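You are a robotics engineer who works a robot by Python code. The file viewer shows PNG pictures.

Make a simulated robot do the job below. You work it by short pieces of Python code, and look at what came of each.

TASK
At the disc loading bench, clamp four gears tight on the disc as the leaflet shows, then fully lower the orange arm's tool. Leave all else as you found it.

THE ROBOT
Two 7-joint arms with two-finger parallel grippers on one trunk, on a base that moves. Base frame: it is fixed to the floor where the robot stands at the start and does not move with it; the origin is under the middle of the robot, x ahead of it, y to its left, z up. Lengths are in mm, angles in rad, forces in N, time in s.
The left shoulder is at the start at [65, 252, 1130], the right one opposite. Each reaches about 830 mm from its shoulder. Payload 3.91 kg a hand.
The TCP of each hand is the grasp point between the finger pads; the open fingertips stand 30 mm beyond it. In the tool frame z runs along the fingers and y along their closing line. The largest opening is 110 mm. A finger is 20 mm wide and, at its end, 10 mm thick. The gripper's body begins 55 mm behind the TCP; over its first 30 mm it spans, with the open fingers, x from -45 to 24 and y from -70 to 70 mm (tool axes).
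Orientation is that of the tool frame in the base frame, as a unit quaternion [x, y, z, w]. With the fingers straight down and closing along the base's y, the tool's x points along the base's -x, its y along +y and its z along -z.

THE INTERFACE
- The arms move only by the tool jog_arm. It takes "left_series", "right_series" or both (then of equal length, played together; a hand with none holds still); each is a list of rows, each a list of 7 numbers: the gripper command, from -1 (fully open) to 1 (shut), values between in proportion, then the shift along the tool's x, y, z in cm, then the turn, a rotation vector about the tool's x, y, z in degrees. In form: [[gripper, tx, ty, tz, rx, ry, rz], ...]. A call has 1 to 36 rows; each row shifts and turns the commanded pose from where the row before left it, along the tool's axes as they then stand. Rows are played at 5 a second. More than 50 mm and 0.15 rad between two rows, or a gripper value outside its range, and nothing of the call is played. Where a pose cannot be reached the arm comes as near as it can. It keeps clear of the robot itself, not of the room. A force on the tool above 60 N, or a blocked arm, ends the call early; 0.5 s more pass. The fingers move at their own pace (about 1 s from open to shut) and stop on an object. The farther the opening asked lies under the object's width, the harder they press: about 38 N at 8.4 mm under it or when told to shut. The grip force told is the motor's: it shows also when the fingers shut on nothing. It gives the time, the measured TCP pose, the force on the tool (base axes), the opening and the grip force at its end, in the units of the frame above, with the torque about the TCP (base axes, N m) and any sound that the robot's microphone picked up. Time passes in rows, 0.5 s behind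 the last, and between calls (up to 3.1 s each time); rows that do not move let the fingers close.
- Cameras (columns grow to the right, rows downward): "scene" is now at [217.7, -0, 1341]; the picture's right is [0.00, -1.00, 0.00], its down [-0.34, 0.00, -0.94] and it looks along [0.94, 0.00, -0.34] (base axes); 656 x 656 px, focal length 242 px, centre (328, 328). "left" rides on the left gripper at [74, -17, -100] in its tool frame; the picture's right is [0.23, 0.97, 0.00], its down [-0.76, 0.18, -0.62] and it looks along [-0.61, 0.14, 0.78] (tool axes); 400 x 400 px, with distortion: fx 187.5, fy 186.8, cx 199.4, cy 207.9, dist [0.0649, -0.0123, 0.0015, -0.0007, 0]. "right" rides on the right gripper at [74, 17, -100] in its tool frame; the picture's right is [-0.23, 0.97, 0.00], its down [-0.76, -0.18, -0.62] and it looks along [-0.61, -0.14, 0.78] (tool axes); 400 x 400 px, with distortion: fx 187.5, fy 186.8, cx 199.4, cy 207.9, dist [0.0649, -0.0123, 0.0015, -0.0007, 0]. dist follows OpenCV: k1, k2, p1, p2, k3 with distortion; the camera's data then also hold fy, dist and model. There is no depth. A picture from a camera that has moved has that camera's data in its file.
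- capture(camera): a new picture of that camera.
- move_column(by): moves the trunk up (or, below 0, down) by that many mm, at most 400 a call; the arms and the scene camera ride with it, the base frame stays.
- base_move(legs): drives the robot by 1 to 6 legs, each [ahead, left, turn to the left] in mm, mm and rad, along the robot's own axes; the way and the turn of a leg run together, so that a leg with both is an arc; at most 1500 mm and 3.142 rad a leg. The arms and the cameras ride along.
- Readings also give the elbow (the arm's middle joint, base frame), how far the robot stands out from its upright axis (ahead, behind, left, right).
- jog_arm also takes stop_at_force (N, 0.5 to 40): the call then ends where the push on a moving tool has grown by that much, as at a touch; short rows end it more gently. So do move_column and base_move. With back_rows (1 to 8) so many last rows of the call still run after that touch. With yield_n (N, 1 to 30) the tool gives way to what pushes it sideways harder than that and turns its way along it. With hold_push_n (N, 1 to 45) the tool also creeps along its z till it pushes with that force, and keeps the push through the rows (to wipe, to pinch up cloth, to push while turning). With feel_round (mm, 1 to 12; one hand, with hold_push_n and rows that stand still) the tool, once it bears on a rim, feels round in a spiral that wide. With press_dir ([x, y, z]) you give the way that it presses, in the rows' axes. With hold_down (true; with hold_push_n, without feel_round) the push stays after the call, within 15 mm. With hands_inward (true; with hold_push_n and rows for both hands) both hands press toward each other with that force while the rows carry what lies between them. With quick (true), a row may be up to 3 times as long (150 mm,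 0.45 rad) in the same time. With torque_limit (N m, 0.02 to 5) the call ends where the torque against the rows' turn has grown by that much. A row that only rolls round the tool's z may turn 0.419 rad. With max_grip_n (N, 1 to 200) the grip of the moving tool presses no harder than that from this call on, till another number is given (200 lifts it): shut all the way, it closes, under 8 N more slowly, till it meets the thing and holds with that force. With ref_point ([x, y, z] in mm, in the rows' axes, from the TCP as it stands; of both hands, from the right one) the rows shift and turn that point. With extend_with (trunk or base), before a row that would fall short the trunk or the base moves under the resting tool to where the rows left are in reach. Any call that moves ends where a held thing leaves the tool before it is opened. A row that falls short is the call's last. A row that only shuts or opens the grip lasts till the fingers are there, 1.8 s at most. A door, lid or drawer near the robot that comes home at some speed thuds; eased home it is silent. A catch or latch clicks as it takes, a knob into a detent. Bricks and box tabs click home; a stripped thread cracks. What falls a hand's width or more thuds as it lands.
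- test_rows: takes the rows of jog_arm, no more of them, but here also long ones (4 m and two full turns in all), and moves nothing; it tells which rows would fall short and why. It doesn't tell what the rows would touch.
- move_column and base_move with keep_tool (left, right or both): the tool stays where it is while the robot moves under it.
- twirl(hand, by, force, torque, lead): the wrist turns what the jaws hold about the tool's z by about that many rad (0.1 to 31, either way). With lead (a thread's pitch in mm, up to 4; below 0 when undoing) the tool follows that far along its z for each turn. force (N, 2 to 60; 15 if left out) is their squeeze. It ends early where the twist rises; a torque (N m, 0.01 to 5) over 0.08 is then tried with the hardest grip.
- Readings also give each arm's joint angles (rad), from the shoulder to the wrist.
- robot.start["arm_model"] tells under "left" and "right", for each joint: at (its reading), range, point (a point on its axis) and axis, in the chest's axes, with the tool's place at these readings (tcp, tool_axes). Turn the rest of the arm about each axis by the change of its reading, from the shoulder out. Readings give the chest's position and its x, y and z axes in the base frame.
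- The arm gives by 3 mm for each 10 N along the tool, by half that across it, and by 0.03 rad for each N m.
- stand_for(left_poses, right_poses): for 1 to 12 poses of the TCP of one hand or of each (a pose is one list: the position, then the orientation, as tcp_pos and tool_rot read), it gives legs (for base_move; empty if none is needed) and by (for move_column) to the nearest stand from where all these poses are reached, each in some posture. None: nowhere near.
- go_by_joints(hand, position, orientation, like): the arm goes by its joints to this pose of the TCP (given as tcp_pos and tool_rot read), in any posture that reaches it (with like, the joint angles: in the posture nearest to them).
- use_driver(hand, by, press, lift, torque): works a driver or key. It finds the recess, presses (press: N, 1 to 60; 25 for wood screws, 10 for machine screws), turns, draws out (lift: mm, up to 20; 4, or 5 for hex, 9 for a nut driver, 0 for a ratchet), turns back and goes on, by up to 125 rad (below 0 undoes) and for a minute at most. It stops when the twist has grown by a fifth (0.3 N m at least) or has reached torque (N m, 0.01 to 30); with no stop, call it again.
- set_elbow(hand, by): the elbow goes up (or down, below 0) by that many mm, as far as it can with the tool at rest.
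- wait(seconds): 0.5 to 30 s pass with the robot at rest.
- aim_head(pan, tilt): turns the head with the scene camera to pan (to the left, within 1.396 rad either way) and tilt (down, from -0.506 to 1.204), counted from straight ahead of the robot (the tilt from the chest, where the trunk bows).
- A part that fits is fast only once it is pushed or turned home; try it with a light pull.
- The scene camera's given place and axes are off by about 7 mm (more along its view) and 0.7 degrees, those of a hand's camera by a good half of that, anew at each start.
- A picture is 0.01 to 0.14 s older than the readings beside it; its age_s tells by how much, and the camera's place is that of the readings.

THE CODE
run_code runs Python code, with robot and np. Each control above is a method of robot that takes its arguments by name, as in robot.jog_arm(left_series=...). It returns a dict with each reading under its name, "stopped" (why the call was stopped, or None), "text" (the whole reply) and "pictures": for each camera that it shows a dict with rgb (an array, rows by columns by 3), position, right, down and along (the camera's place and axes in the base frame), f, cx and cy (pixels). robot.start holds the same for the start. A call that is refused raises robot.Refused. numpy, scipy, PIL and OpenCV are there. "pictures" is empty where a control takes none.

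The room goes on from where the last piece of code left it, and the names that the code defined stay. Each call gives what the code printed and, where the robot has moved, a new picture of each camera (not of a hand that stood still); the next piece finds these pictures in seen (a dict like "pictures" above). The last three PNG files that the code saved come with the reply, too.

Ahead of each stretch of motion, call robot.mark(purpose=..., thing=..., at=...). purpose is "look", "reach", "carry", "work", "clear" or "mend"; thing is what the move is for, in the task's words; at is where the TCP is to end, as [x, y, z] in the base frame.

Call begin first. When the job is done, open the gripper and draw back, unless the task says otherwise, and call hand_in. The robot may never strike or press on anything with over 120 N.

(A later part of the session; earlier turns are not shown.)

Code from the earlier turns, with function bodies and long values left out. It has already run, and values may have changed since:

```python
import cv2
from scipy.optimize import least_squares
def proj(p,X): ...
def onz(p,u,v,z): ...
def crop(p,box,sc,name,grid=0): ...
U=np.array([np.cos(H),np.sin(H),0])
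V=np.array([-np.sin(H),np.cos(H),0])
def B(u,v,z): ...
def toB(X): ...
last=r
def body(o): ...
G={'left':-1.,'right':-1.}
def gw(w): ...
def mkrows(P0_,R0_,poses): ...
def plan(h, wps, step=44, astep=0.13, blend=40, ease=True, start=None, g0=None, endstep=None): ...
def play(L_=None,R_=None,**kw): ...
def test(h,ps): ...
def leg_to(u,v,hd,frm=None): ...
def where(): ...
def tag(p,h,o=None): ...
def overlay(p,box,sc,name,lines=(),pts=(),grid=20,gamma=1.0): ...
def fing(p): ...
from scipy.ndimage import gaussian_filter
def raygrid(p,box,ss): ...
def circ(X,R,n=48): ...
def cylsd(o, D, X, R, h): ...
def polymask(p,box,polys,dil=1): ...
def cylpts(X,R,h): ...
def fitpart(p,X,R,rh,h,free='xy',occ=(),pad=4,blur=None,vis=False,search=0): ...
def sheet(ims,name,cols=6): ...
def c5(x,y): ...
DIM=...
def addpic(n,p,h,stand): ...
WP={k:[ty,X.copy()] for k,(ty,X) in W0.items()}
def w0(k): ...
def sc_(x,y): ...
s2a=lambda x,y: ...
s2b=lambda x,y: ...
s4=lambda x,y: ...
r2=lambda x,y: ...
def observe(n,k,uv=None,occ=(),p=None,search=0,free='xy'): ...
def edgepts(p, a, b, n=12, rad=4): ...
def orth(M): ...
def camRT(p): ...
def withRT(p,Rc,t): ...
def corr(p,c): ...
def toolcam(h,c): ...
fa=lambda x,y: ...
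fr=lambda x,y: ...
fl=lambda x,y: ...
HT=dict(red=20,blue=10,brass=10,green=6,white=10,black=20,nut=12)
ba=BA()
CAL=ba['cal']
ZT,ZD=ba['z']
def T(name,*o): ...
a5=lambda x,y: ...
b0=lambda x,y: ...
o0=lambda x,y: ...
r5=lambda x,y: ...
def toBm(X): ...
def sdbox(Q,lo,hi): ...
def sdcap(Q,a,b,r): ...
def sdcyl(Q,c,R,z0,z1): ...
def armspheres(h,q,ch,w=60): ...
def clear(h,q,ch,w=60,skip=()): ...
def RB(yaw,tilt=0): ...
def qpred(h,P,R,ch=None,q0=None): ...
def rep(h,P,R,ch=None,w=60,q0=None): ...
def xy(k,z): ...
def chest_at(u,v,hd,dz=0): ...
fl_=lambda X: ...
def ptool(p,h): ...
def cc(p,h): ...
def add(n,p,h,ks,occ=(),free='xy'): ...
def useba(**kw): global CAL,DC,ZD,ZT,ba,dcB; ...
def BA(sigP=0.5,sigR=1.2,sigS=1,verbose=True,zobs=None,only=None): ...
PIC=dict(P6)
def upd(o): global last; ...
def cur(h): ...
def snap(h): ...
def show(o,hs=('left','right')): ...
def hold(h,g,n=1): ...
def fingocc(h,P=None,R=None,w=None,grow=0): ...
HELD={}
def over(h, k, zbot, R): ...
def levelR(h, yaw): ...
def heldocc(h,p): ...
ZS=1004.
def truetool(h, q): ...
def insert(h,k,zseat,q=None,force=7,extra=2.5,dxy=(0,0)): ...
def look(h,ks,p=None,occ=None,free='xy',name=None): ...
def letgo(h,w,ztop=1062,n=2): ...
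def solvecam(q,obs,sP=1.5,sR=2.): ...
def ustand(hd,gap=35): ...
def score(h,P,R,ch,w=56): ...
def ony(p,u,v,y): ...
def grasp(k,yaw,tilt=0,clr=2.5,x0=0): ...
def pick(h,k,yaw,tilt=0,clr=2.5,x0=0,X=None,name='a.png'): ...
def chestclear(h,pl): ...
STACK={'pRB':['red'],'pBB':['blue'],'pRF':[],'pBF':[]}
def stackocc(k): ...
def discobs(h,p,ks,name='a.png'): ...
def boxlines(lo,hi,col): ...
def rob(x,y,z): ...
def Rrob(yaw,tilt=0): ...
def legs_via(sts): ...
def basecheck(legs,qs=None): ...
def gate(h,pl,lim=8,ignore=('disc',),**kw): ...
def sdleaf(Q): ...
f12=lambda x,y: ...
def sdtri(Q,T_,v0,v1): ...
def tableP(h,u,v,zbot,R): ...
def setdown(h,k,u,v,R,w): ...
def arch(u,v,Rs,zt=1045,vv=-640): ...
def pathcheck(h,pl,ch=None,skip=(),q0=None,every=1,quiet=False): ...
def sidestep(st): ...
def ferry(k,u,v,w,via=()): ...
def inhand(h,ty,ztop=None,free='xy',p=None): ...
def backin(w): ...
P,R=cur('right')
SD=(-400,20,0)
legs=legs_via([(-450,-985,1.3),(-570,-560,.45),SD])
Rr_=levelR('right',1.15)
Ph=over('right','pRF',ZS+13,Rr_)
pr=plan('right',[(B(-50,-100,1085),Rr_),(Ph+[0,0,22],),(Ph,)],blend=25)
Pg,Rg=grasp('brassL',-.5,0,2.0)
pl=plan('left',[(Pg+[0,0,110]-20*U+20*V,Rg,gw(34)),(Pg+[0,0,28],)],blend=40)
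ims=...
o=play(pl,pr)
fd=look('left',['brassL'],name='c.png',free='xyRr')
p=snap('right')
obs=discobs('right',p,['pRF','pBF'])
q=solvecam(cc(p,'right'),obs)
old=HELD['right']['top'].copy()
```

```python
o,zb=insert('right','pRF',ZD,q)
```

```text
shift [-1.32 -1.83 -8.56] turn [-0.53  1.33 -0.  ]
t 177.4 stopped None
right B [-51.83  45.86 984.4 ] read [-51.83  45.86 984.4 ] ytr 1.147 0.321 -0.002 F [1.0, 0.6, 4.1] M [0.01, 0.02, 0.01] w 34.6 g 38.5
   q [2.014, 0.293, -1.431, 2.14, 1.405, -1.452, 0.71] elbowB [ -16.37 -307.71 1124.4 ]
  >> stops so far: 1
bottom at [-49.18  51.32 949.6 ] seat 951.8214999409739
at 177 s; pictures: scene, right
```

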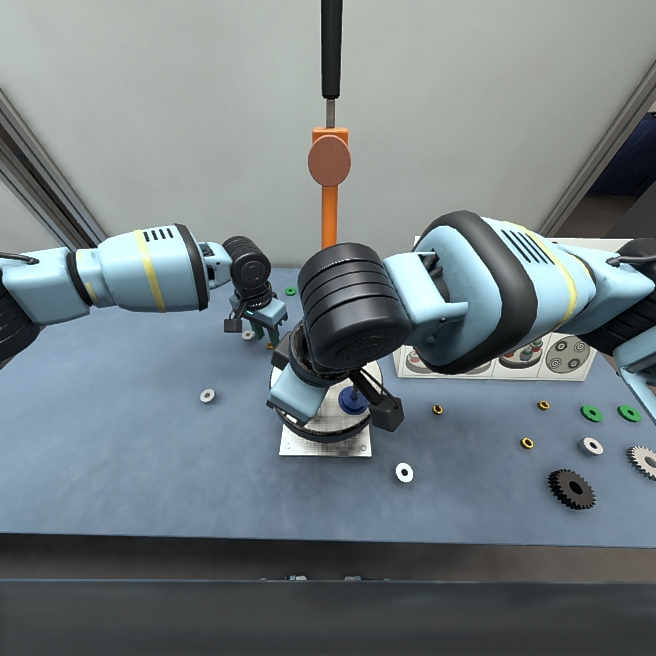

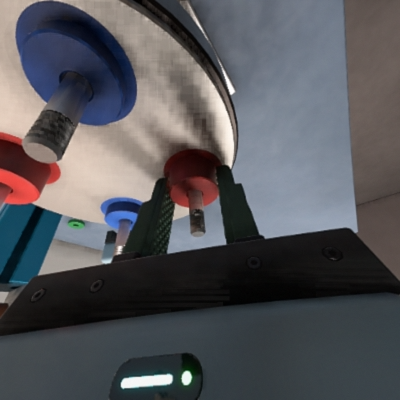

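```python
STACK['pRF']=['red'];DIM['brass']=(8.7,5.7,9.3);HT['brass']=9.3
robot.mark(purpose='clear',thing='red spacer',at=fl_(xy('pRF',1070)))
o=play(R_=hold('right',gw(48)));HELD.pop('right')
WP['brassL'][1]=fd['brassL']
PgL,RgL=grasp('brassL',-.5,0,2.0);PgR,RgR=grasp('brass1',.5,0,2.0)
P,R=cur('right')
pr=plan('right',[(P+[0,0,85],),(B(-15,-205,1050),RgR,gw(34)),(PgR+[0,0,120],),(PgR+[0,0,28],)],blend=45)
pl=plan('left',[(PgL+[0,0,12],RgL),(PgL,)],step=6,blend=6)
gate('right',pr);gate('left',pl)
robot.mark(purpose='reach',thing='brass bushes',at=fl_(PgR))
o=play(pl,pr);show(o)
assert abs(last['left_wrist_force'][2])<4
o=play(L_=hold('left',1));show(o,['left'])
inhand('left','brass',WP['brassL'][1][2]).save('a.png');print(toB(cur('left')[0]),toB(PgL))
fd=look('right',['brass1'],name='b.png',free='xyRrh')
```

```text
right rows 15 ikerr 0.0 marg 0.23 {'disc': (-32, 'fing', (-51, 45, 1003)), 'leaf': (57, 'fing', (-2, -218, 861))}
left rows 7 ikerr 0.0 marg 0.62 {'column': (39, 'hand', (154, 154, 858)), 'disc': (50, 'hand', (154, 154, 858))}
t 181.8 stopped None
left B [154.05 153.4  833.  ] read [154.05 153.4  833.  ] ytr -0.498 0.000 -0.002 F [-0.7, 0.5, 0.6] M [0.01, 0.0, -0.02] w 34.5 g 0.0
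   q [1.983, 0.445, -1.812, 1.401, 1.56, -1.297, 0.461] elbowB [ -37.45  379.25 1105.6 ]
right B [  -4.35 -219.51  860.2 ] read [  -4.35 -219.51  860.2 ] ytr 0.499 -0.001 0.003 F [-0.3, -0.4, -0.6] M [0.0, 0.02, 0.0] w 33.8 g 0.0
   q [1.766, 0.955, -1.518, 2.162, 1.342, -1.515, 0.721] elbowB [-134.54 -498.09 1075.8 ]
  >> stops so far: 1
t 182.3 stopped None
left B [154.05 153.4  833.  ] read [153.94 153.32 832.9 ] ytr -0.498 0.000 -0.002 F [0.5, 0.0, 0.4] M [-0.01, -0.02, 0.04] w 16.5 g 37.8
   q [1.983, 0.445, -1.812, 1.401, 1.56, -1.297, 0.461] elbowB [ -37.45  379.25 1105.6 ]
  >> stops so far: 1
left brass top in tool [-0.85  0.07 23.75] [ 8.7   5.7   9.3  10.34]
[155.79 154.62 834.57] [155.39 154.86 833.75]
right brass1 B [  -3.2  -217.59  810.82] moved [-0.23  0.68  0.  ] [ 8.36  5.84 44.77  9.58]
at 182 s; pictures: scene, right, left, a.png, b.png
```

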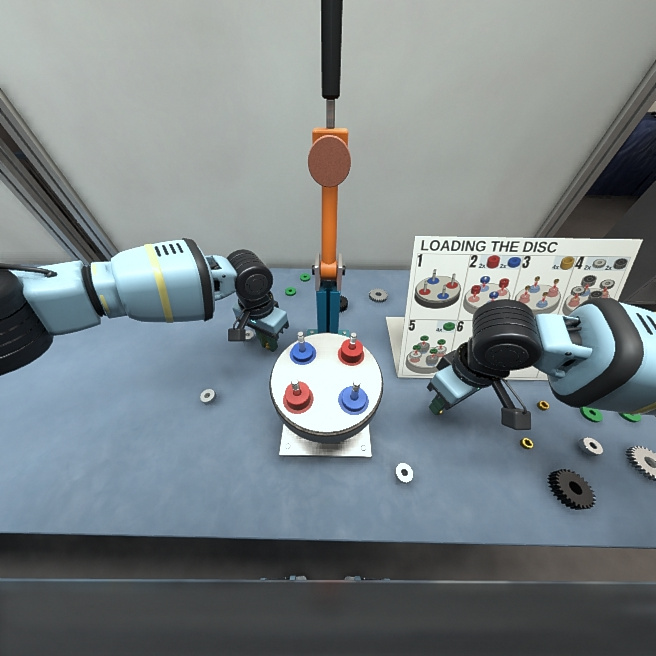

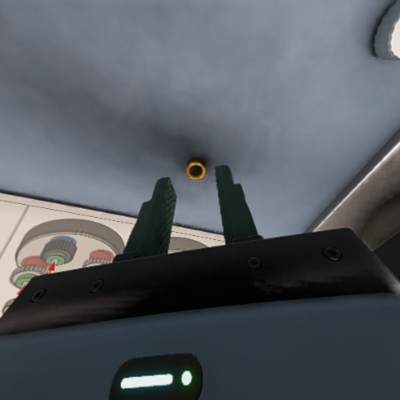

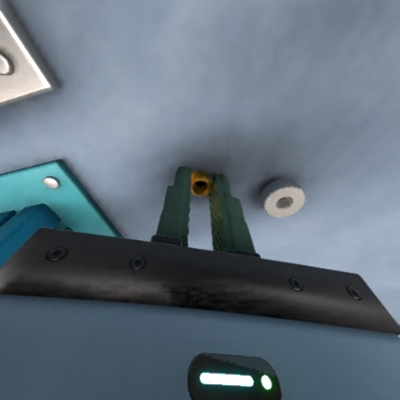

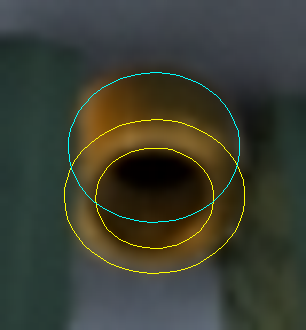

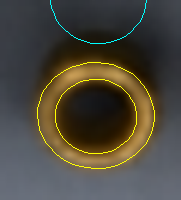

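```python
from scipy.ndimage import map_coordinates
def rimpts(q,occ,Rr,zc,rad=4,n=90):
    g=q['rgb'].astype(float).mean(2);N=g.shape[0];m=polymask(q,(0,0,N,N),occ,dil=4) if len(occ) else np.zeros((N,N),bool);out=[]
    for a in np.linspace(0,2*np.pi,n,endpoint=False):
        e=np.array([np.cos(a),np.sin(a),0]);X=np.r_[DCc[:2],zc]+Rr*e
        if (X-q['position'])@q['along']<30: continue
        c,c2,c3=proj(q,[X,X+e,X+np.array([-e[1],e[0],0])])
        if c.min()<6 or c.max()>N-7 or m[int(c[1]),int(c[0])]: continue
        t=(c3-c)/np.linalg.norm(c3-c);nn=np.array([-t[1],t[0]]);nn*=np.sign(nn@(c2-c))
        ss=np.arange(-rad,rad+.01,.25);pr=np.mean([map_coordinates(g,(c+ss[:,None]*nn+k*t)[:,::-1].T,order=1) for k in(-1,0,1)],0)
        d=-np.gradient(gaussian_filter(pr,1.5));i=np.argmax(d)
        if d[i]<3 or i<3 or i>len(ss)-4: continue
        w=np.maximum(d-d[i]*.4,0)*(np.abs(ss-ss[i])<=1.25);out.append(c+nn*(w@ss)/w.sum())
    return np.array(out)
DCc=np.mean([WP[k][1] for k in STACK],0);print(toB(DCc))
allocc=lambda:sum([stackocc(j) for j in STACK],[])
for n,h in(('R8','right'),('L9','left'),('S5','scene'),('S13','scene')):
    q_=ba['cams'][n];oc=allocc()
    if h!='scene': Pt,Rt=truetool(h,q_);oc=oc+fingocc(h,Pt,Rt,34)+[cylpts(Pt+Rt.apply([0,0,14]),20,24)]
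    uv=rimpts(q_,oc,88,ZD,rad=6);X=np.array([onz(q_,*a,ZD) for a in uv])
    o_=least_squares(lambda c:np.linalg.norm(X[:,:2]-DCc[:2]-c[:2],axis=1)-c[2],[0,0,88],loss='soft_l1',f_scale=.3);print(n,len(uv),o_.x,np.median(np.abs(o_.fun)))
WP['brass1'][1]=fd['brass1'];PgR,RgR=grasp('brass1',.5,0,2.0)
P,R=cur('left');Rl_=levelR('left',-.6);Ph=over('left','pBB',ZS+13,Rl_)
pl=plan('left',[(P+[0,0,70],),(B(110,150,1060),Rl_),(Ph+[0,0,22],),(Ph,)],blend=45)
pr=plan('right',[(PgR+[0,0,12],RgR),(PgR,)],step=6,blend=6)
gate('left',pl);gate('right',pr)
robot.mark(purpose='carry',thing='brass bush to the rear blue stud',at=fl_(over('left','pBB',ZD+10,Rl_)))
o=play(pl,pr);show(o)
assert abs(last['right_wrist_force'][2])<4
o=play(R_=hold('right',1));show(o,['right'])
inhand('right','brass',WP['brass1'][1][2]).save('b.png');print(toB(cur('right')[0]),toB(PgR))
p=snap('left')
```

```text
[ -8.93   9.77 951.82]
R8 44 [ 0.22  0.01 86.82] 0.10235552792062208
L9 44 [ 0.39  0.09 86.72] 0.08679236750055708
S5 75 [ 0.04  0.01 87.05] 0.13499847174999502
S13 74 [-0.15  0.06 87.  ] 0.16043379835553395
left rows 12 ikerr 0.0 marg 0.35 {'column': (31, 'hand', (128, 151, 998)), 'disc': (14, 'fing', (31, 50, 1050)), 'orange': (50, 'hand', (149, 154, 922))}
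right rows 7 ikerr 0.0 marg 0.35 {'leaf': (44, 'hand', (-3, -217, 834)), 'disc': (51, 'hand', (-3, -218, 853))}
t 185.2 stopped None
left B [  29.65   50.33 1050.  ] read [  29.65   50.33 1050.  ] ytr -0.604 -0.002 0.001 F [-0.1, -0.1, -1.1] M [0.0, -0.01, 0.0] w 16.5 g 38.3
   q [2.365, 0.356, -1.618, 1.789, 1.876, -1.569, 0.813] elbowB [ -47.92  348.78 1233.3 ]
right B [  -1.26 -217.76  833.6 ] read [  -1.26 -217.76  833.6 ] ytr 0.499 0.004 -0.001 F [0.0, 0.3, 0.6] M [0.03, -0.02, 0.01] w 33.8 g 0.1
   q [1.744, 0.944, -1.573, 2.138, 1.283, -1.457, 0.721] elbowB [-135.87 -492.83 1067.5 ]
  >> stops so far: 1
t 185.7 stopped None
right B [  -1.26 -217.76  833.6 ] read [  -1.24 -217.66  833.5 ] ytr 0.499 0.004 -0.001 F [0.1, -0.1, 0.0] M [0.0, -0.03, 0.0] w 16.6 g 38.3
   q [1.744, 0.944, -1.573, 2.138, 1.283, -1.457, 0.721] elbowB [-135.87 -492.83 1067.5 ]
  >> stops so far: 1
right brass top in tool [ 1.34 -0.   23.14] [8.7  5.7  9.3  8.18]
[  -1.2  -218.61  833.97] [  -3.2  -217.59  833.75]
at 186 s; pictures: scene, right, left, b.png
```

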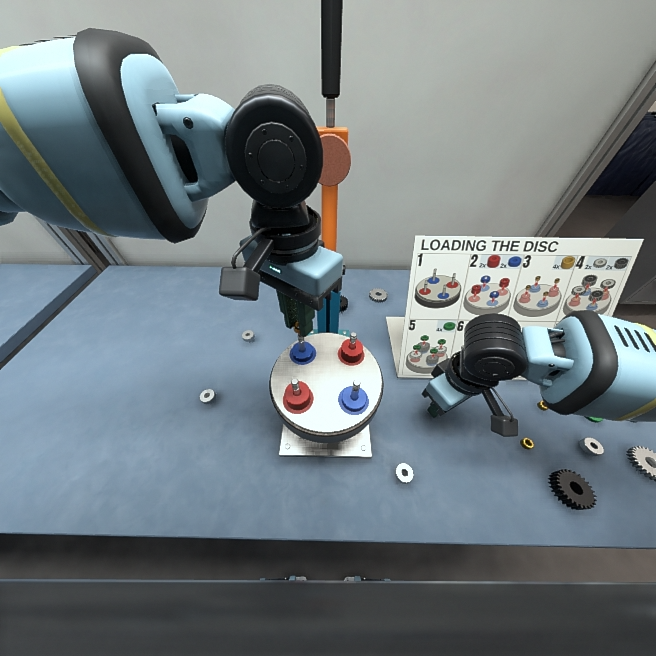

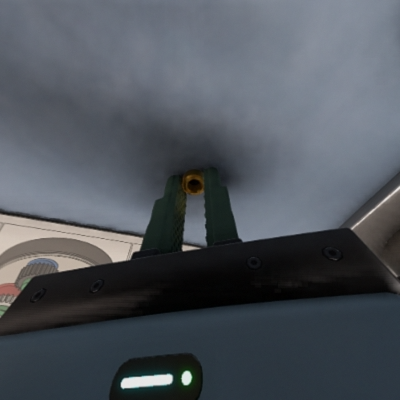

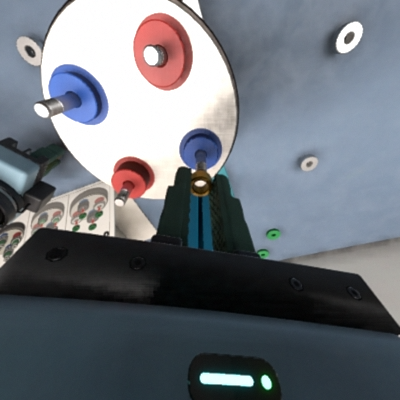

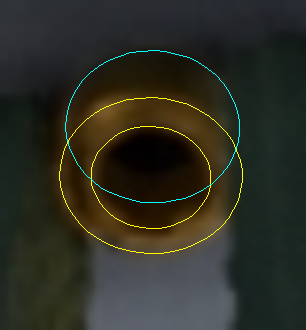

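```python
RIM=86.8
def locate(h,p,name='a.png',box=None):
    q0=cc(p,h);occ=allocc()+heldocc(h,p)+fingocc(h);q=q0
    for it in range(2):
        uv=rimpts(q,occ,RIM,ZD,rad=5 if it==0 else 3)
        K=np.array([[q['f'],0,q['cx']],[0,q['fy'],q['cy']],[0,0,1]]);xy_=cv2.undistortPointsIter(uv.reshape(-1,1,2),K,np.array(q['dist'],float),None,None,(3,30,1e-9))[:,0]
        def f(c):
            k=corr(q0,c);D=k['along']+xy_[:,:1]*k['right']+xy_[:,1:]*k['down'];X=k['position']+D*((ZD-k['position'][2])/D[:,2:])
            return np.r_[(np.linalg.norm(X[:,:2]-DCc[:2],axis=1)-RIM)/.3,c[:3]/1.5,c[3:]/1.5]
        o_=least_squares(f,np.zeros(6),loss='soft_l1',f_scale=1);q=corr(q0,o_.x)
    print('rim',len(uv),'corr',o_.x,'med res %.2f'%(np.median(np.abs(o_.fun[:-6]))*.3),'world',toB(q['position'])-toB(q0['position']))
    ls=[(circ(np.r_[DCc[:2],ZD],RIM,90),'yellow')]+[(circ(xy(k,ZS),4),'lime') for k in STACK]
    ls=[(l[(l-q['position'])@q['along']>30],c_) for l,c_ in ls];ls=[(l,c_) for l,c_ in ls if len(l)>1]
    if h in HELD:
        Pt,Rt=truetool(h,q);hd=HELD[h];X=Pt+Rt.apply(hd['top']);ls+=[(circ(X,DIM[hd['ty']][0]),'cyan'),(circ(X,DIM[hd['ty']][1]),'cyan')]
    overlay(q,box or (20,0,380,250),3.6,name,ls,grid=0);return q
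old=HELD['left']['top'].copy();inhand('left','brass',p=p).save('b.png');print(old)
q=locate('left',p)
```

```text
left brass top in tool [-0.59 -0.13 23.75] [ 8.7   5.7   9.3  40.95]
[-0.85  0.07 23.75]
rim 49 corr [-2.43 -2.25  0.92  0.31  0.59  0.6 ] med res 0.10 world [-1.98 -1.82 -2.14]
at 186 s; pictures: b.png, a.png
```

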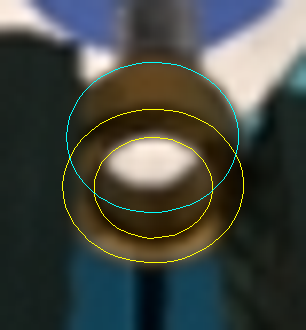

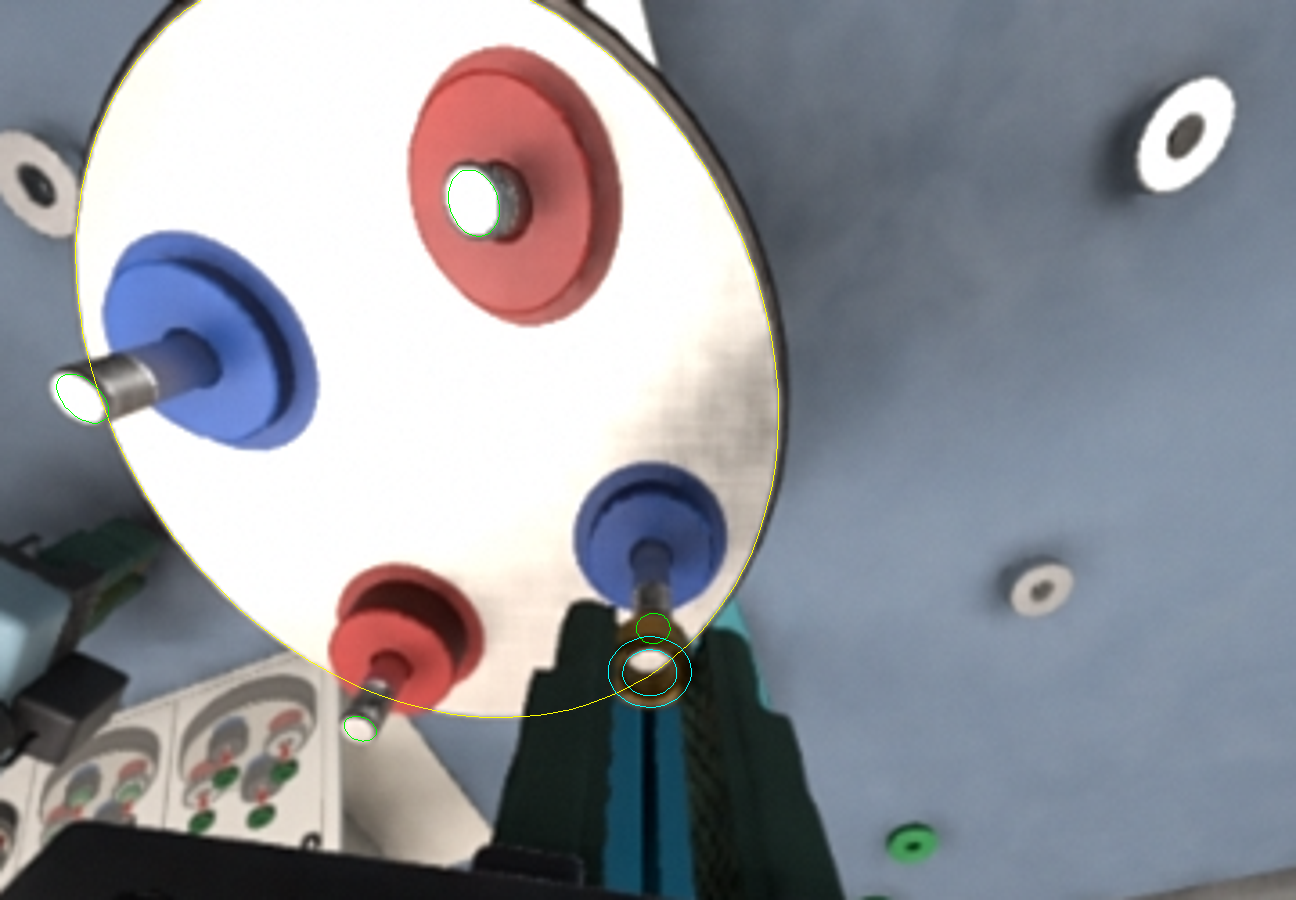

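```python
o,zb=insert('left','pBB',ZD+10,q)
```

```text
shift [ 1.69  0.55 -8.8 ] turn [-3.22 -0.49 -0.  ]
t 188.8 stopped stopped in row 11 (left hand): the force on the tool changed by as much as was asked; the commanded pose now lies on the row's line, as far along as the tool got
left B [ 32.78  50.27 996.1 ] read [ 32.78  50.27 996.1 ] ytr -0.604 -0.002 -0.000 F [0.2, 0.4, 0.9] M [0.0, 0.02, 0.03] w 16.5 g 37.8
   q [2.274, 0.36, -1.667, 1.822, 1.773, -1.503, 0.834] elbowB [ -34.89  352.67 1203.3 ]
  >> stops so far: 1
  >> stopped in row 11 (left hand): the force on the tool changed by as much as was asked; the commanded pose now lies on the row's line, as far along as the tool got
bottom at [ 33.13  49.87 963.05] seat 961.8214999409739
at 189 s; pictures: scene, left
```

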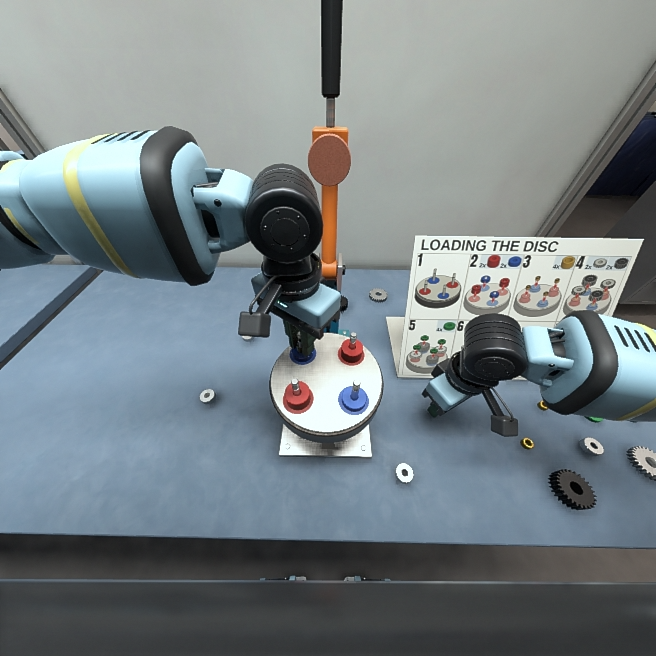

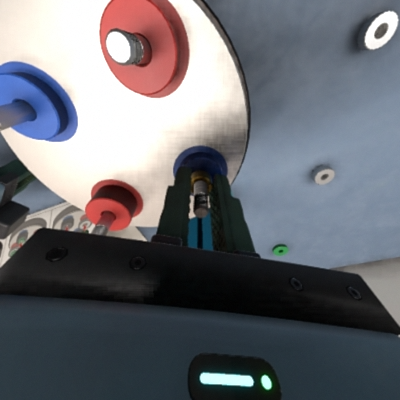

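```python
STACK['pBB'].append('brass')
robot.mark(purpose='clear',thing='brass bush',at=fl_(B(-70,390,1060)))
o=play(L_=hold('left',gw(30)));HELD.pop('left')
P,R=cur('left')
pl=plan('left',[(P+[0,0,75],),(B(-70,390,1060),RB(.2),gw(76))],blend=30)
def tohover(h,k,yaw,via=(),gap=13):
    P,R=cur(h);Rl=levelR(h,yaw);Ph=over(h,k,ZS+gap,Rl)
    return plan(h,[(P+[0,0,70],)]+[(v,Rl) for v in via]+[(Ph+[0,0,22],Rl),(Ph,)],blend=45),Rl
pr,Rr_=tohover('right','pRB',.6,[B(0,-165,1070)])
gate('left',pl);gate('right',pr)
print([round(float(np.linalg.norm(a[0]-b[0]))) for a,b in zip(pl+[pl[-1]]*9,pr)])
robot.mark(purpose='carry',thing='brass bush to the rear red stud',at=fl_(over('right','pRB',ZD+20,Rr_)))
o=play(pl,pr);show(o)
p=snap('right');old=HELD['right']['top'].copy();inhand('right','brass',p=p).save('b.png');print(old)
q=locate('right',p)
```

```text
left rows 13 ikerr 0.0 marg 0.14 {'column': (46, 'hand', (32, 50, 1014)), 'orange': (49, 'fore', (32, 50, 1014)), 'disc': (-22, 'fing', (32, 50, 1014))}
right rows 12 ikerr 0.0 marg 0.20 {'leaf': (51, 'fing', (-1, -218, 852)), 'disc': (13, 'fing', (32, -30, 1049)), 'orange': (55, 'hand', (32, -30, 1057)), 'column': (63, 'hand', (32, -30, 1049))}
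Traceback (most recent call last):
  File "code79", line 11, in <module>
    gate('left',pl);gate('right',pr)
                    ~~~~^^^^^^^^^^^^
  File "code52", line 5, in gate
    if bad or 'every row' not in t: raise RuntimeError(str(bad)+t)
                                    ^^^^^^^^^^^^^^^^^^^^^^^^^^^^^^
RuntimeError: {}right hand would fall short: row 10, 11 (row 10: the arm would meet the other arm; short by 10.0 mm and 0.0 rad; the last pose is in reach with the trunk moved by -100.0 mm; with extend_with the robot looks for a place from which the rows are in reach)
at 189 s; pictures: scene, left
```

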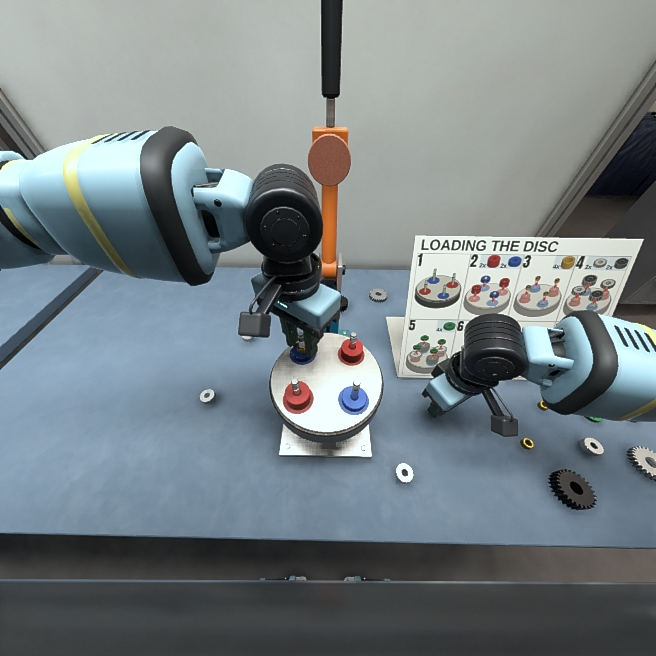

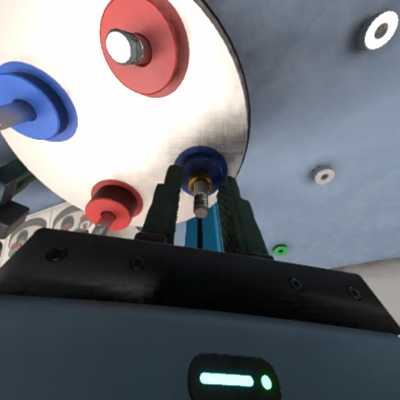

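```python
def gate2(pl,pr,lim=8):
    n=max(len(pl),len(pr));ser={}
    for h,ps in(('left',pl),('right',pr)):
        w=pathcheck(h,ps);bad={k:v for k,v in w.items() if v[0]<lim and not(k=='disc' and v[1]=='fing')}
        if bad: raise RuntimeError(str(bad))
        r_=mkrows(*cur(h),ps);ser[h+'_series']=(r_+[[r_[-1][0],0,0,0,0,0,0]]*(n-len(r_)))[:36]
    t=robot.test_rows(**ser)['text'];d=[round(float(np.linalg.norm(a[0]-b[0]))) for a,b in zip(pl+[pl[-1]]*n,pr+[pr[-1]]*n)];print('min hand distance',min(d),t)
    if 'every row' not in t or min(d)<200: raise RuntimeError(t)
gate2(pl,pr)
robot.mark(purpose='carry',thing='brass bush to the rear red stud',at=fl_(over('right','pRB',ZD+20,Rr_)))
o=play(pl,pr);show(o)
p=snap('right');old=HELD['right']['top'].copy();inhand('right','brass',p=p).save('b.png');print(old)
q=locate('right',p)
```

```text
left rows 13 ikerr 0.0 marg 0.14 {'column': (46, 'hand', (32, 50, 1014)), 'orange': (49, 'fore', (32, 50, 1014)), 'disc': (-22, 'fing', (32, 50, 1014))}
right rows 12 ikerr 0.0 marg 0.20 {'leaf': (51, 'fing', (-1, -218, 852)), 'disc': (13, 'fing', (32, -30, 1049)), 'orange': (55, 'hand', (32, -30, 1057)), 'column': (63, 'hand', (32, -30, 1049))}
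min hand distance 313 every row is in reach
t 192.5 stopped None
left B [ -72.02  390.04 1057.1 ] read [ -72.02  390.04 1057.1 ] ytr 0.204 0.003 -0.005 F [0.0, 0.3, -0.7] M [-0.02, 0.02, 0.04] w 75.7 g 0.1
   q [2.44, 1.459, -1.58, 2.253, 1.855, -1.833, 1.026] elbowB [-290.04  586.33 1159.3 ]
right B [  29.7   -31.69 1051.2 ] read [  29.7   -31.69 1051.2 ] ytr 0.597 0.005 -0.004 F [-0.2, -0.8, 0.0] M [-0.01, 0.0, 0.02] w 16.6 g 37.8
   q [2.204, 0.354, -1.435, 1.796, 1.754, -1.721, 0.878] elbowB [ -29.7  -328.35 1189.6 ]
  >> stops so far: 1
right brass top in tool [ 1.44  0.29 23.14] [ 8.7   5.7   9.3  31.08]
[ 1.34 -0.   23.14]
rim 46 corr [ 0.89 -0.04  0.07 -0.71  0.27  0.16] med res 0.08 world [-0.3   0.83 -0.08]
at 192 s; pictures: scene, right, left, b.png, a.png
```

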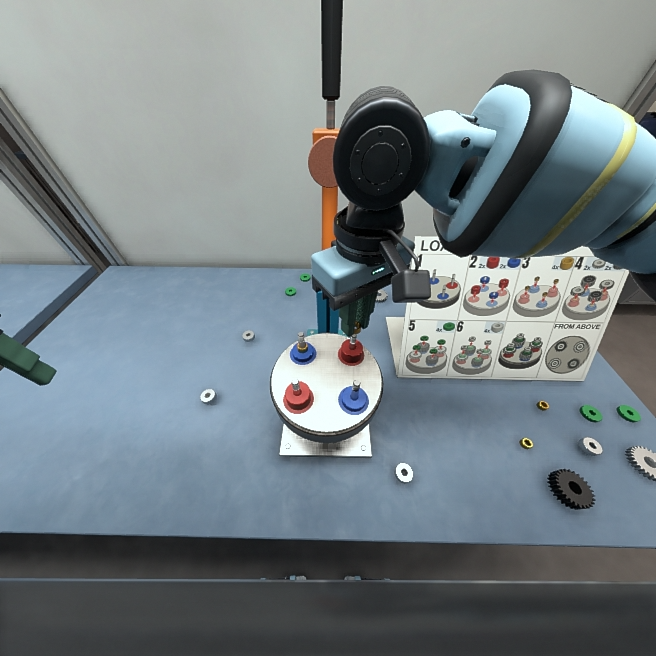

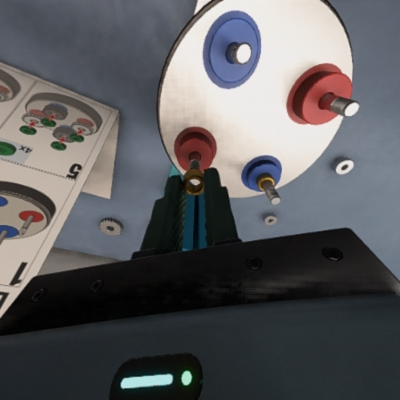

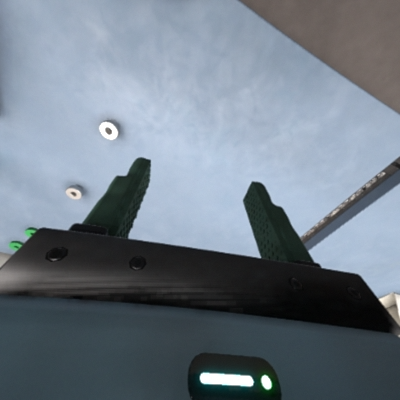

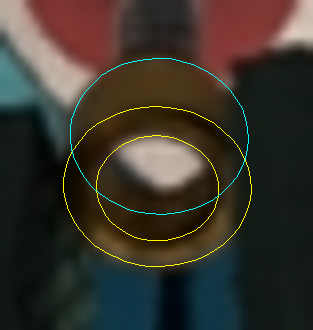

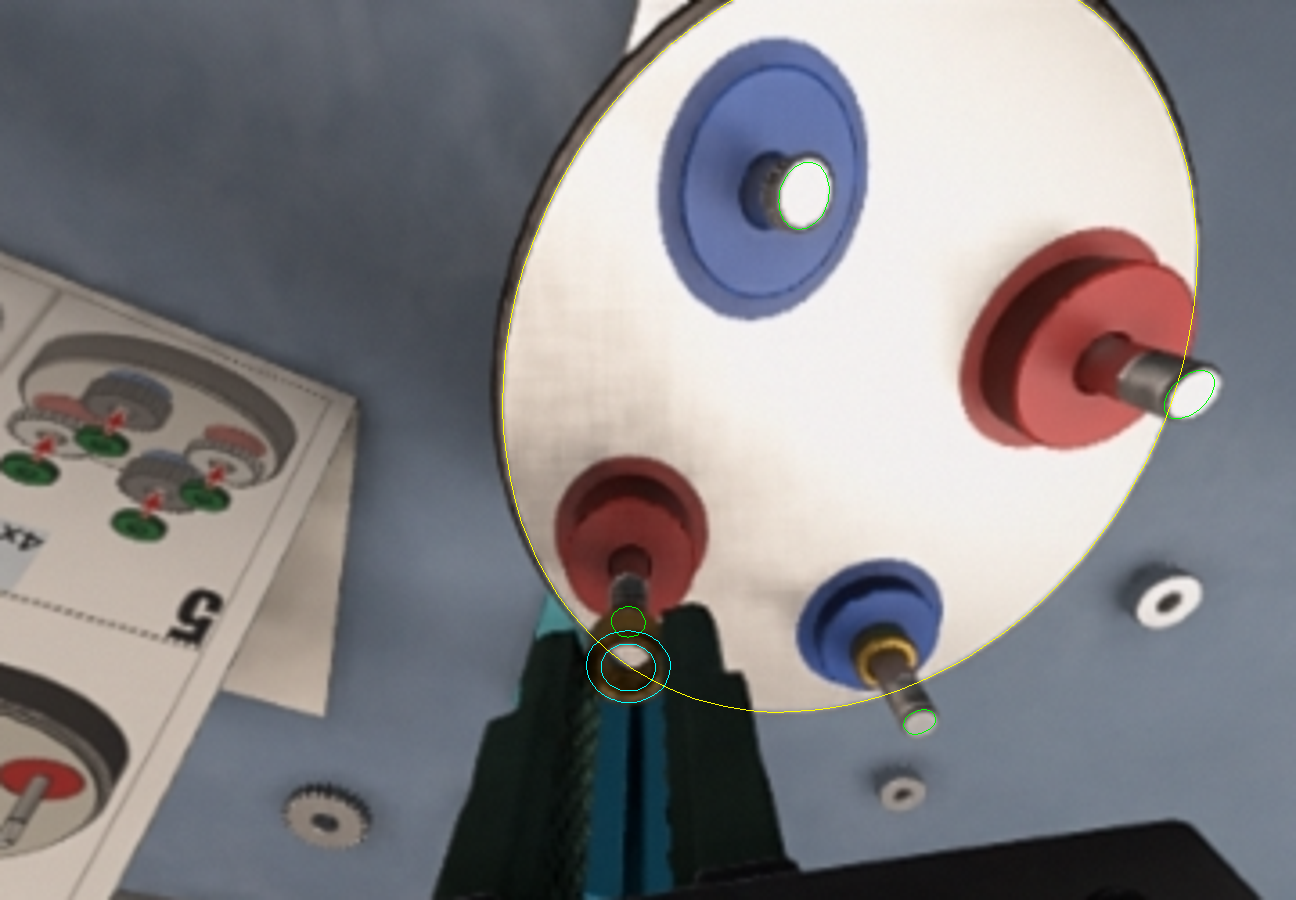

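```python
def seatz(k): return ZD+sum(DIM[t][2] for t in STACK[k] if t!='brass')
def place(h,k,q,w,**kw):
    zs=seatz(k);o,zb=insert(h,k,zs,q,**kw)
    if zb-zs>3: raise RuntimeError('not seated')
    robot.mark(purpose='clear',thing=HELD[h]['ty']+' part',at=fl_(cur(h)[0]+[0,0,80]))
    play(**{('L_' if h=='left' else 'R_'):hold(h,gw(w))});STACK[k].append(HELD.pop(h)['ty'])
def topart(h,k,yaw,w,via,tilt=0,clr=2.0,x0=0,hov=28,up=120):
    P,R=cur(h);Pg,Rg=grasp(k,yaw,tilt,clr,x0)
    return plan(h,[(np.r_[P[:2],1068],)]+[(v,Rg,gw(w)) for v in via]+[(Pg+[0,0,up],Rg,gw(w)),(Pg+[0,0,hov],)],blend=45),Pg
place('right','pRB',q,30)
pr,Pg=topart('right','brass4',.2,34,[B(-20,-190,1060)])
gate('right',pr)
robot.mark(purpose='reach',thing='third brass bush',at=fl_(Pg))
o=play(R_=pr);show(o,['right']);fd=look('right',['brass4'],name='a.png',free='xyRr')
```

```text
shift [  2.15   0.25 -10.53] turn [0.46 1.64 0.  ]
t 194.5 stopped stopped in row 7 (right hand): the force on the tool changed by as much as was asked; the commanded pose now lies on the row's line, as far along as the tool got
right B [  33.02  -30.48 1021.4 ] read [  33.02  -30.48 1021.4 ] ytr 0.597 0.004 -0.001 F [-2.9, -0.4, -1.2] M [-0.02, 0.11, 0.01] w 16.6 g 38.1
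   q [2.15, 0.36, -1.464, 1.81, 1.7, -1.686, 0.874] elbowB [ -25.43 -326.87 1168.8 ]
  >> stops so far: 1
  >> stopped in row 7 (right hand): the force on the tool changed by as much as was asked; the commanded pose now lies on the row's line, as far along as the tool got
bottom at [ 31.73 -31.03 988.95] seat 972.021499940974
Traceback (most recent call last):
  File "code81", line 11, in <module>
    place('right','pRB',q,30)
    ~~~~~^^^^^^^^^^^^^^^^^^^^
  File "code81", line 5, in place
    if zb-zs>3: raise RuntimeError('not seated')
                ^^^^^^^^^^^^^^^^^^^^^^^^^^^^^^^^
RuntimeError: not seated
at 195 s; pictures: scene, right
```

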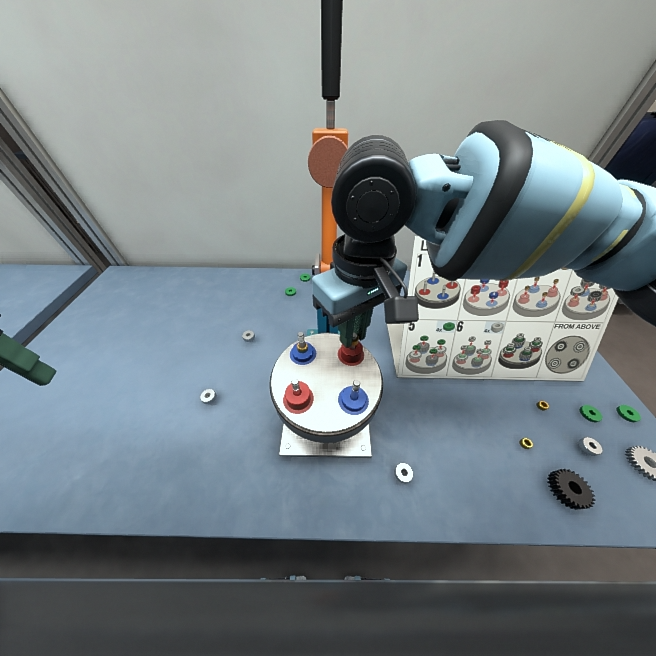

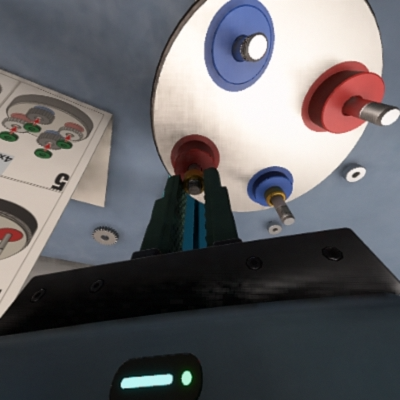

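```python
def goon(h,zseat,d=None,force=7,extra=2.5):
    P,R=cur(h);F=np.array(last[h+'_wrist_force'],float);hd=HELD[h]
    if d is None:
        d=F[:2]*.25;n=np.linalg.norm(d);d=d*min(1,1.0/max(n,1e-6))
    bot=(P+R.apply(hd['top']+hd['axis']*hd['h']))[2];a=P+[d[0],d[1],.3];b=a-[0,0,bot-zseat+extra]
    ps=[(a,R,G[h])]+plan(h,[(b,)],step=4,ease=False,start=(a,R))
    o=play(**{('L_' if h=='left' else 'R_'):ps},stop_at_force=force);show(o,[h])
    P2_,R2_=cur(h);bot=P2_+R2_.apply(hd['top']+hd['axis']*hd['h']);print('d',d,'bottom at',toB(bot),'seat',zseat);return o,bot[2]
crop(PIC['right'] if False else snap('right'),(150,120,250,220),8,'a.png')
o,zb=goon('right',seatz('pRB'))
```

```text
t 196.5 stopped stopped in row 6 (right hand): the force on the tool changed by as much as was asked; the commanded pose now lies on the row's line, as far along as the tool got
right B [  33.42  -29.83 1007.1 ] read [  33.42  -29.83 1007.1 ] ytr 0.597 0.005 -0.004 F [-0.4, -0.2, 0.4] M [0.01, 0.05, 0.01] w 16.6 g 37.8
   q [2.128, 0.363, -1.477, 1.822, 1.67, -1.67, 0.881] elbowB [ -26.48 -330.45 1163.  ]
  >> stops so far: 1
  >> stopped in row 6 (right hand): the force on the tool changed by as much as was asked; the commanded pose now lies on the row's line, as far along as the tool got
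d [-0.72 -0.1 ] bottom at [ 32.21 -30.43 974.65] seat 972.021499940974
at 196 s; pictures: scene, right, a.png
```

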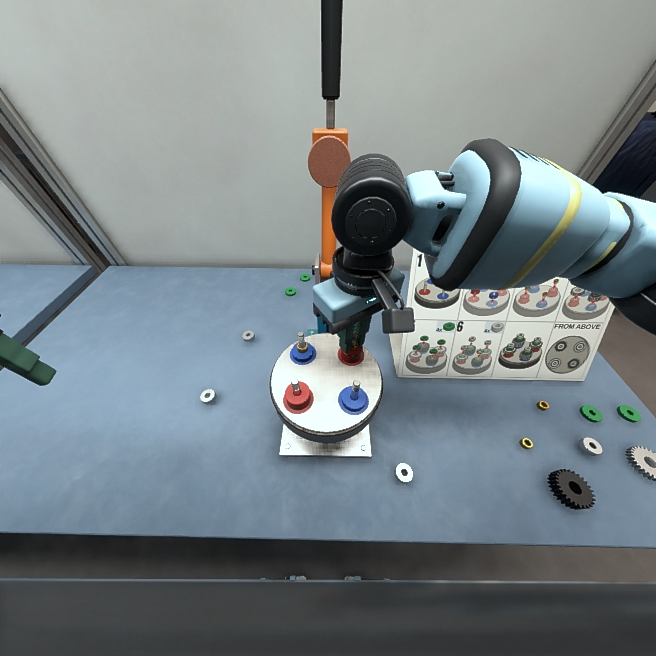

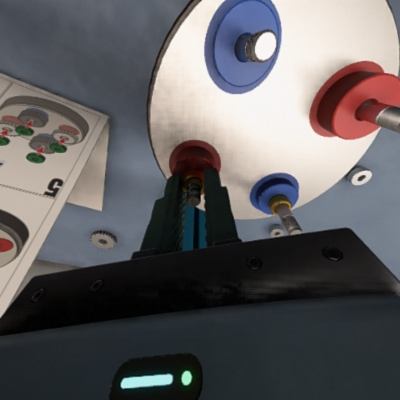

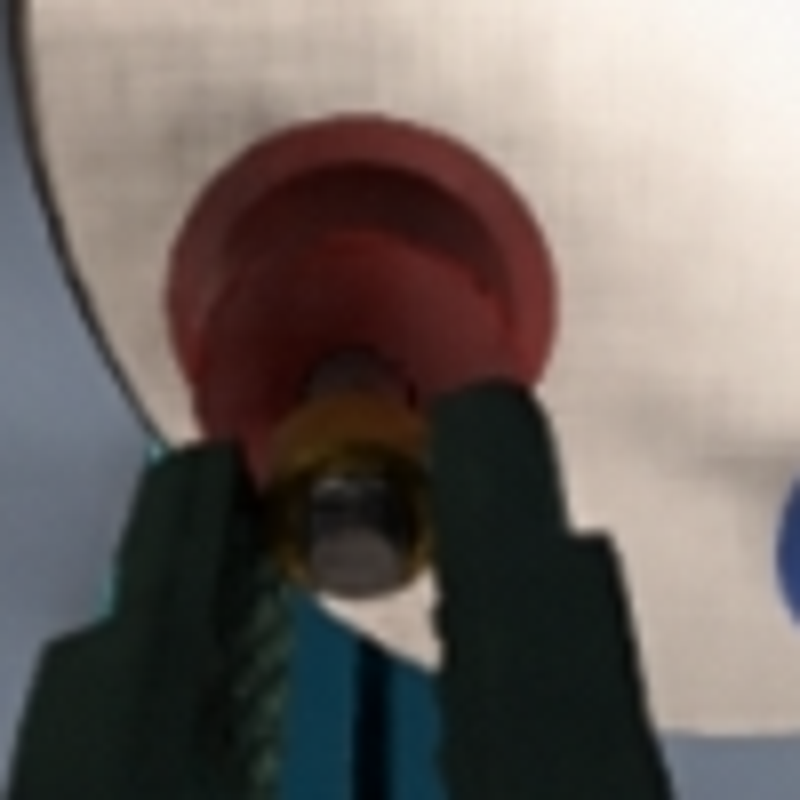

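```python
def release(h,k,w):
    robot.mark(purpose='clear',thing={'brass':'brass bush','white':'gear','black':'gear','green':'green washer','nut':'nut'}[HELD[h]['ty']],at=fl_(cur(h)[0]+[0,0,70]))
    play(**{('L_' if h=='left' else 'R_'):hold(h,gw(w))});STACK[k].append(HELD.pop(h)['ty'])
def place(h,k,q,w,**kw):
    zs=seatz(k);o,zb=insert(h,k,zs,q,**kw)
    if zs+4<zb<ZS-6 and HELD[h]['ty']=='brass': o,zb=goon(h,zs)
    if zb-zs>3.5: raise RuntimeError('not seated')
    release(h,k,w)
release('right','pRB',30)
crop(snap('right'),(150,120,250,220),6,'b.png')
pr,Pg=topart('right','brass4',.2,34,[B(-20,-190,1060)])
gate('right',pr)
robot.mark(purpose='reach',thing='third brass bush',at=fl_(Pg))
o=play(R_=pr);show(o,['right']);fd=look('right',['brass4'],name='a.png',free='xyRr')
```

```text
right rows 15 ikerr 0.0 marg 0.17 {'column': (48, 'hand', (33, -30, 1026)), 'orange': (49, 'fore', (33, -30, 1026)), 'disc': (-10, 'fing', (33, -30, 1026))}
t 200.5 stopped None
right B [ -65.04 -368.11  860.7 ] read [ -65.04 -368.11  860.7 ] ytr 0.202 0.000 0.002 F [-0.4, -0.3, 0.0] M [-0.03, 0.0, 0.0] w 34.7 g 0.1
   q [1.751, 1.485, -1.555, 2.295, 1.367, -1.377, 0.635] elbowB [-285.72 -575.57 1115.6 ]
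  >> stops so far: 1
right brass4 B [ -65.51 -368.54  810.82] moved [-0.06  0.41  0.  ] [ 8.82  5.7   9.3  10.55]
at 200 s; pictures: scene, right, b.png, a.png
```

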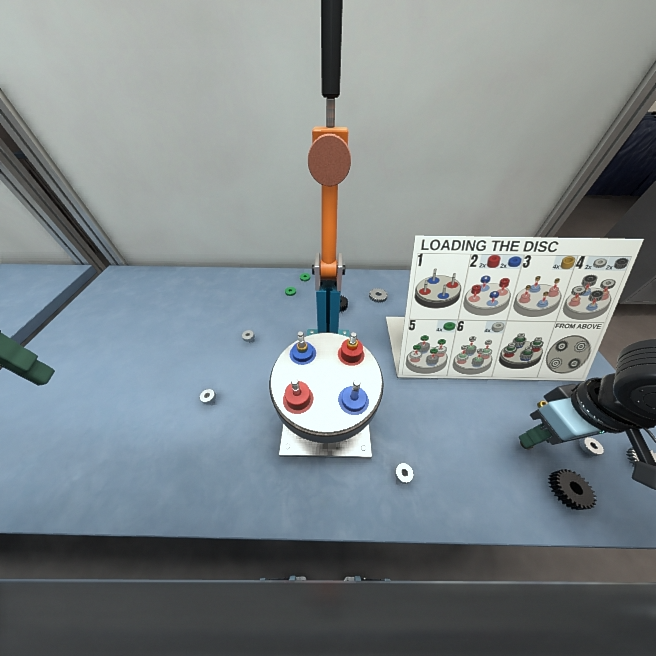

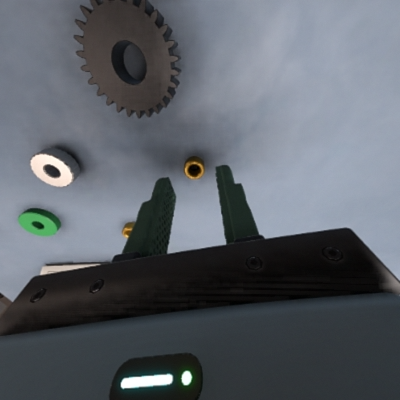

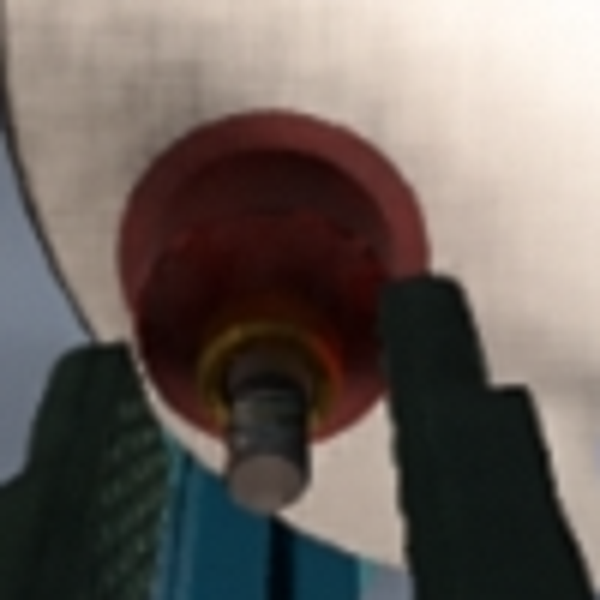

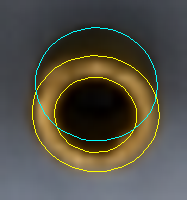

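```python
def fetch(h,k,stud,ypick,yplace,via,X,tilt=0,clr=2.0,x0=0,wr=(14,19),what='brass bush'):
    o=pick(h,k,ypick,tilt,clr,x0,X,name='c.png')
    assert wr[0]<last[h+'_width']<wr[1] and not o['stopped']
    ps,Rl=tohover(h,stud,yplace,via);gate(h,ps);assert chestclear(h,ps)>15
    robot.mark(purpose='carry',thing=what+' to its stud',at=fl_(over(h,stud,seatz(stud),Rl)))
    o=play(**{('L_' if h=='left' else 'R_'):ps});show(o,[h])
    p=snap(h);old=HELD[h]['top'].copy();inhand(h,HELD[h]['ty'],p=p).save('b.png');print('before',old)
    return locate(h,p)
q=fetch('right','brass4','pRF',.2,.8,[B(-55,-150,1070)],fd['brass4'])
```

```text
t 202.8 stopped None
right B [ -65.82 -369.92  832.2 ] read [ -65.62 -369.95  832.2 ] ytr 0.202 0.000 0.002 F [0.5, 0.7, 0.9] M [0.01, 0.02, 0.01] w 16.5 g 37.6
   q [1.709, 1.456, -1.625, 2.257, 1.292, -1.299, 0.654] elbowB [-281.06 -571.52 1111.2 ]
  >> stops so far: 1
right brass top in tool [ 0.87 -0.66 21.72] [ 8.7   5.7   9.3  10.58]
tcp [ -65.84 -369.77  832.54] aim [ -65.51 -368.54  833.75]
right rows 16 ikerr 0.0 marg 0.11 {'disc': (12, 'fing', (-49, 51, 1048))}
chest clearance 57
t 206.6 stopped None
right B [ -48.88   53.3  1045.1 ] read [ -48.88   53.3  1045.1 ] ytr 0.801 -0.002 0.001 F [-0.3, 0.3, 0.8] M [0.0, 0.01, -0.04] w 16.6 g 38.4
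   q [2.246, 0.119, -1.45, 1.85, 1.806, -1.653, 0.96] elbowB [ -20.31 -253.51 1204.  ]
  >> stops so far: 1
right brass top in tool [ 0.45 -0.3  21.72] [ 8.7   5.7   9.3  37.06]
before [ 0.87 -0.66 21.72]
rim 59 corr [-0.6  -0.34  0.59  1.91  0.61  0.54] med res 0.09 world [ 0.4  -0.46 -0.67]
at 207 s; pictures: scene, right, c.png, b.png, a.png
```

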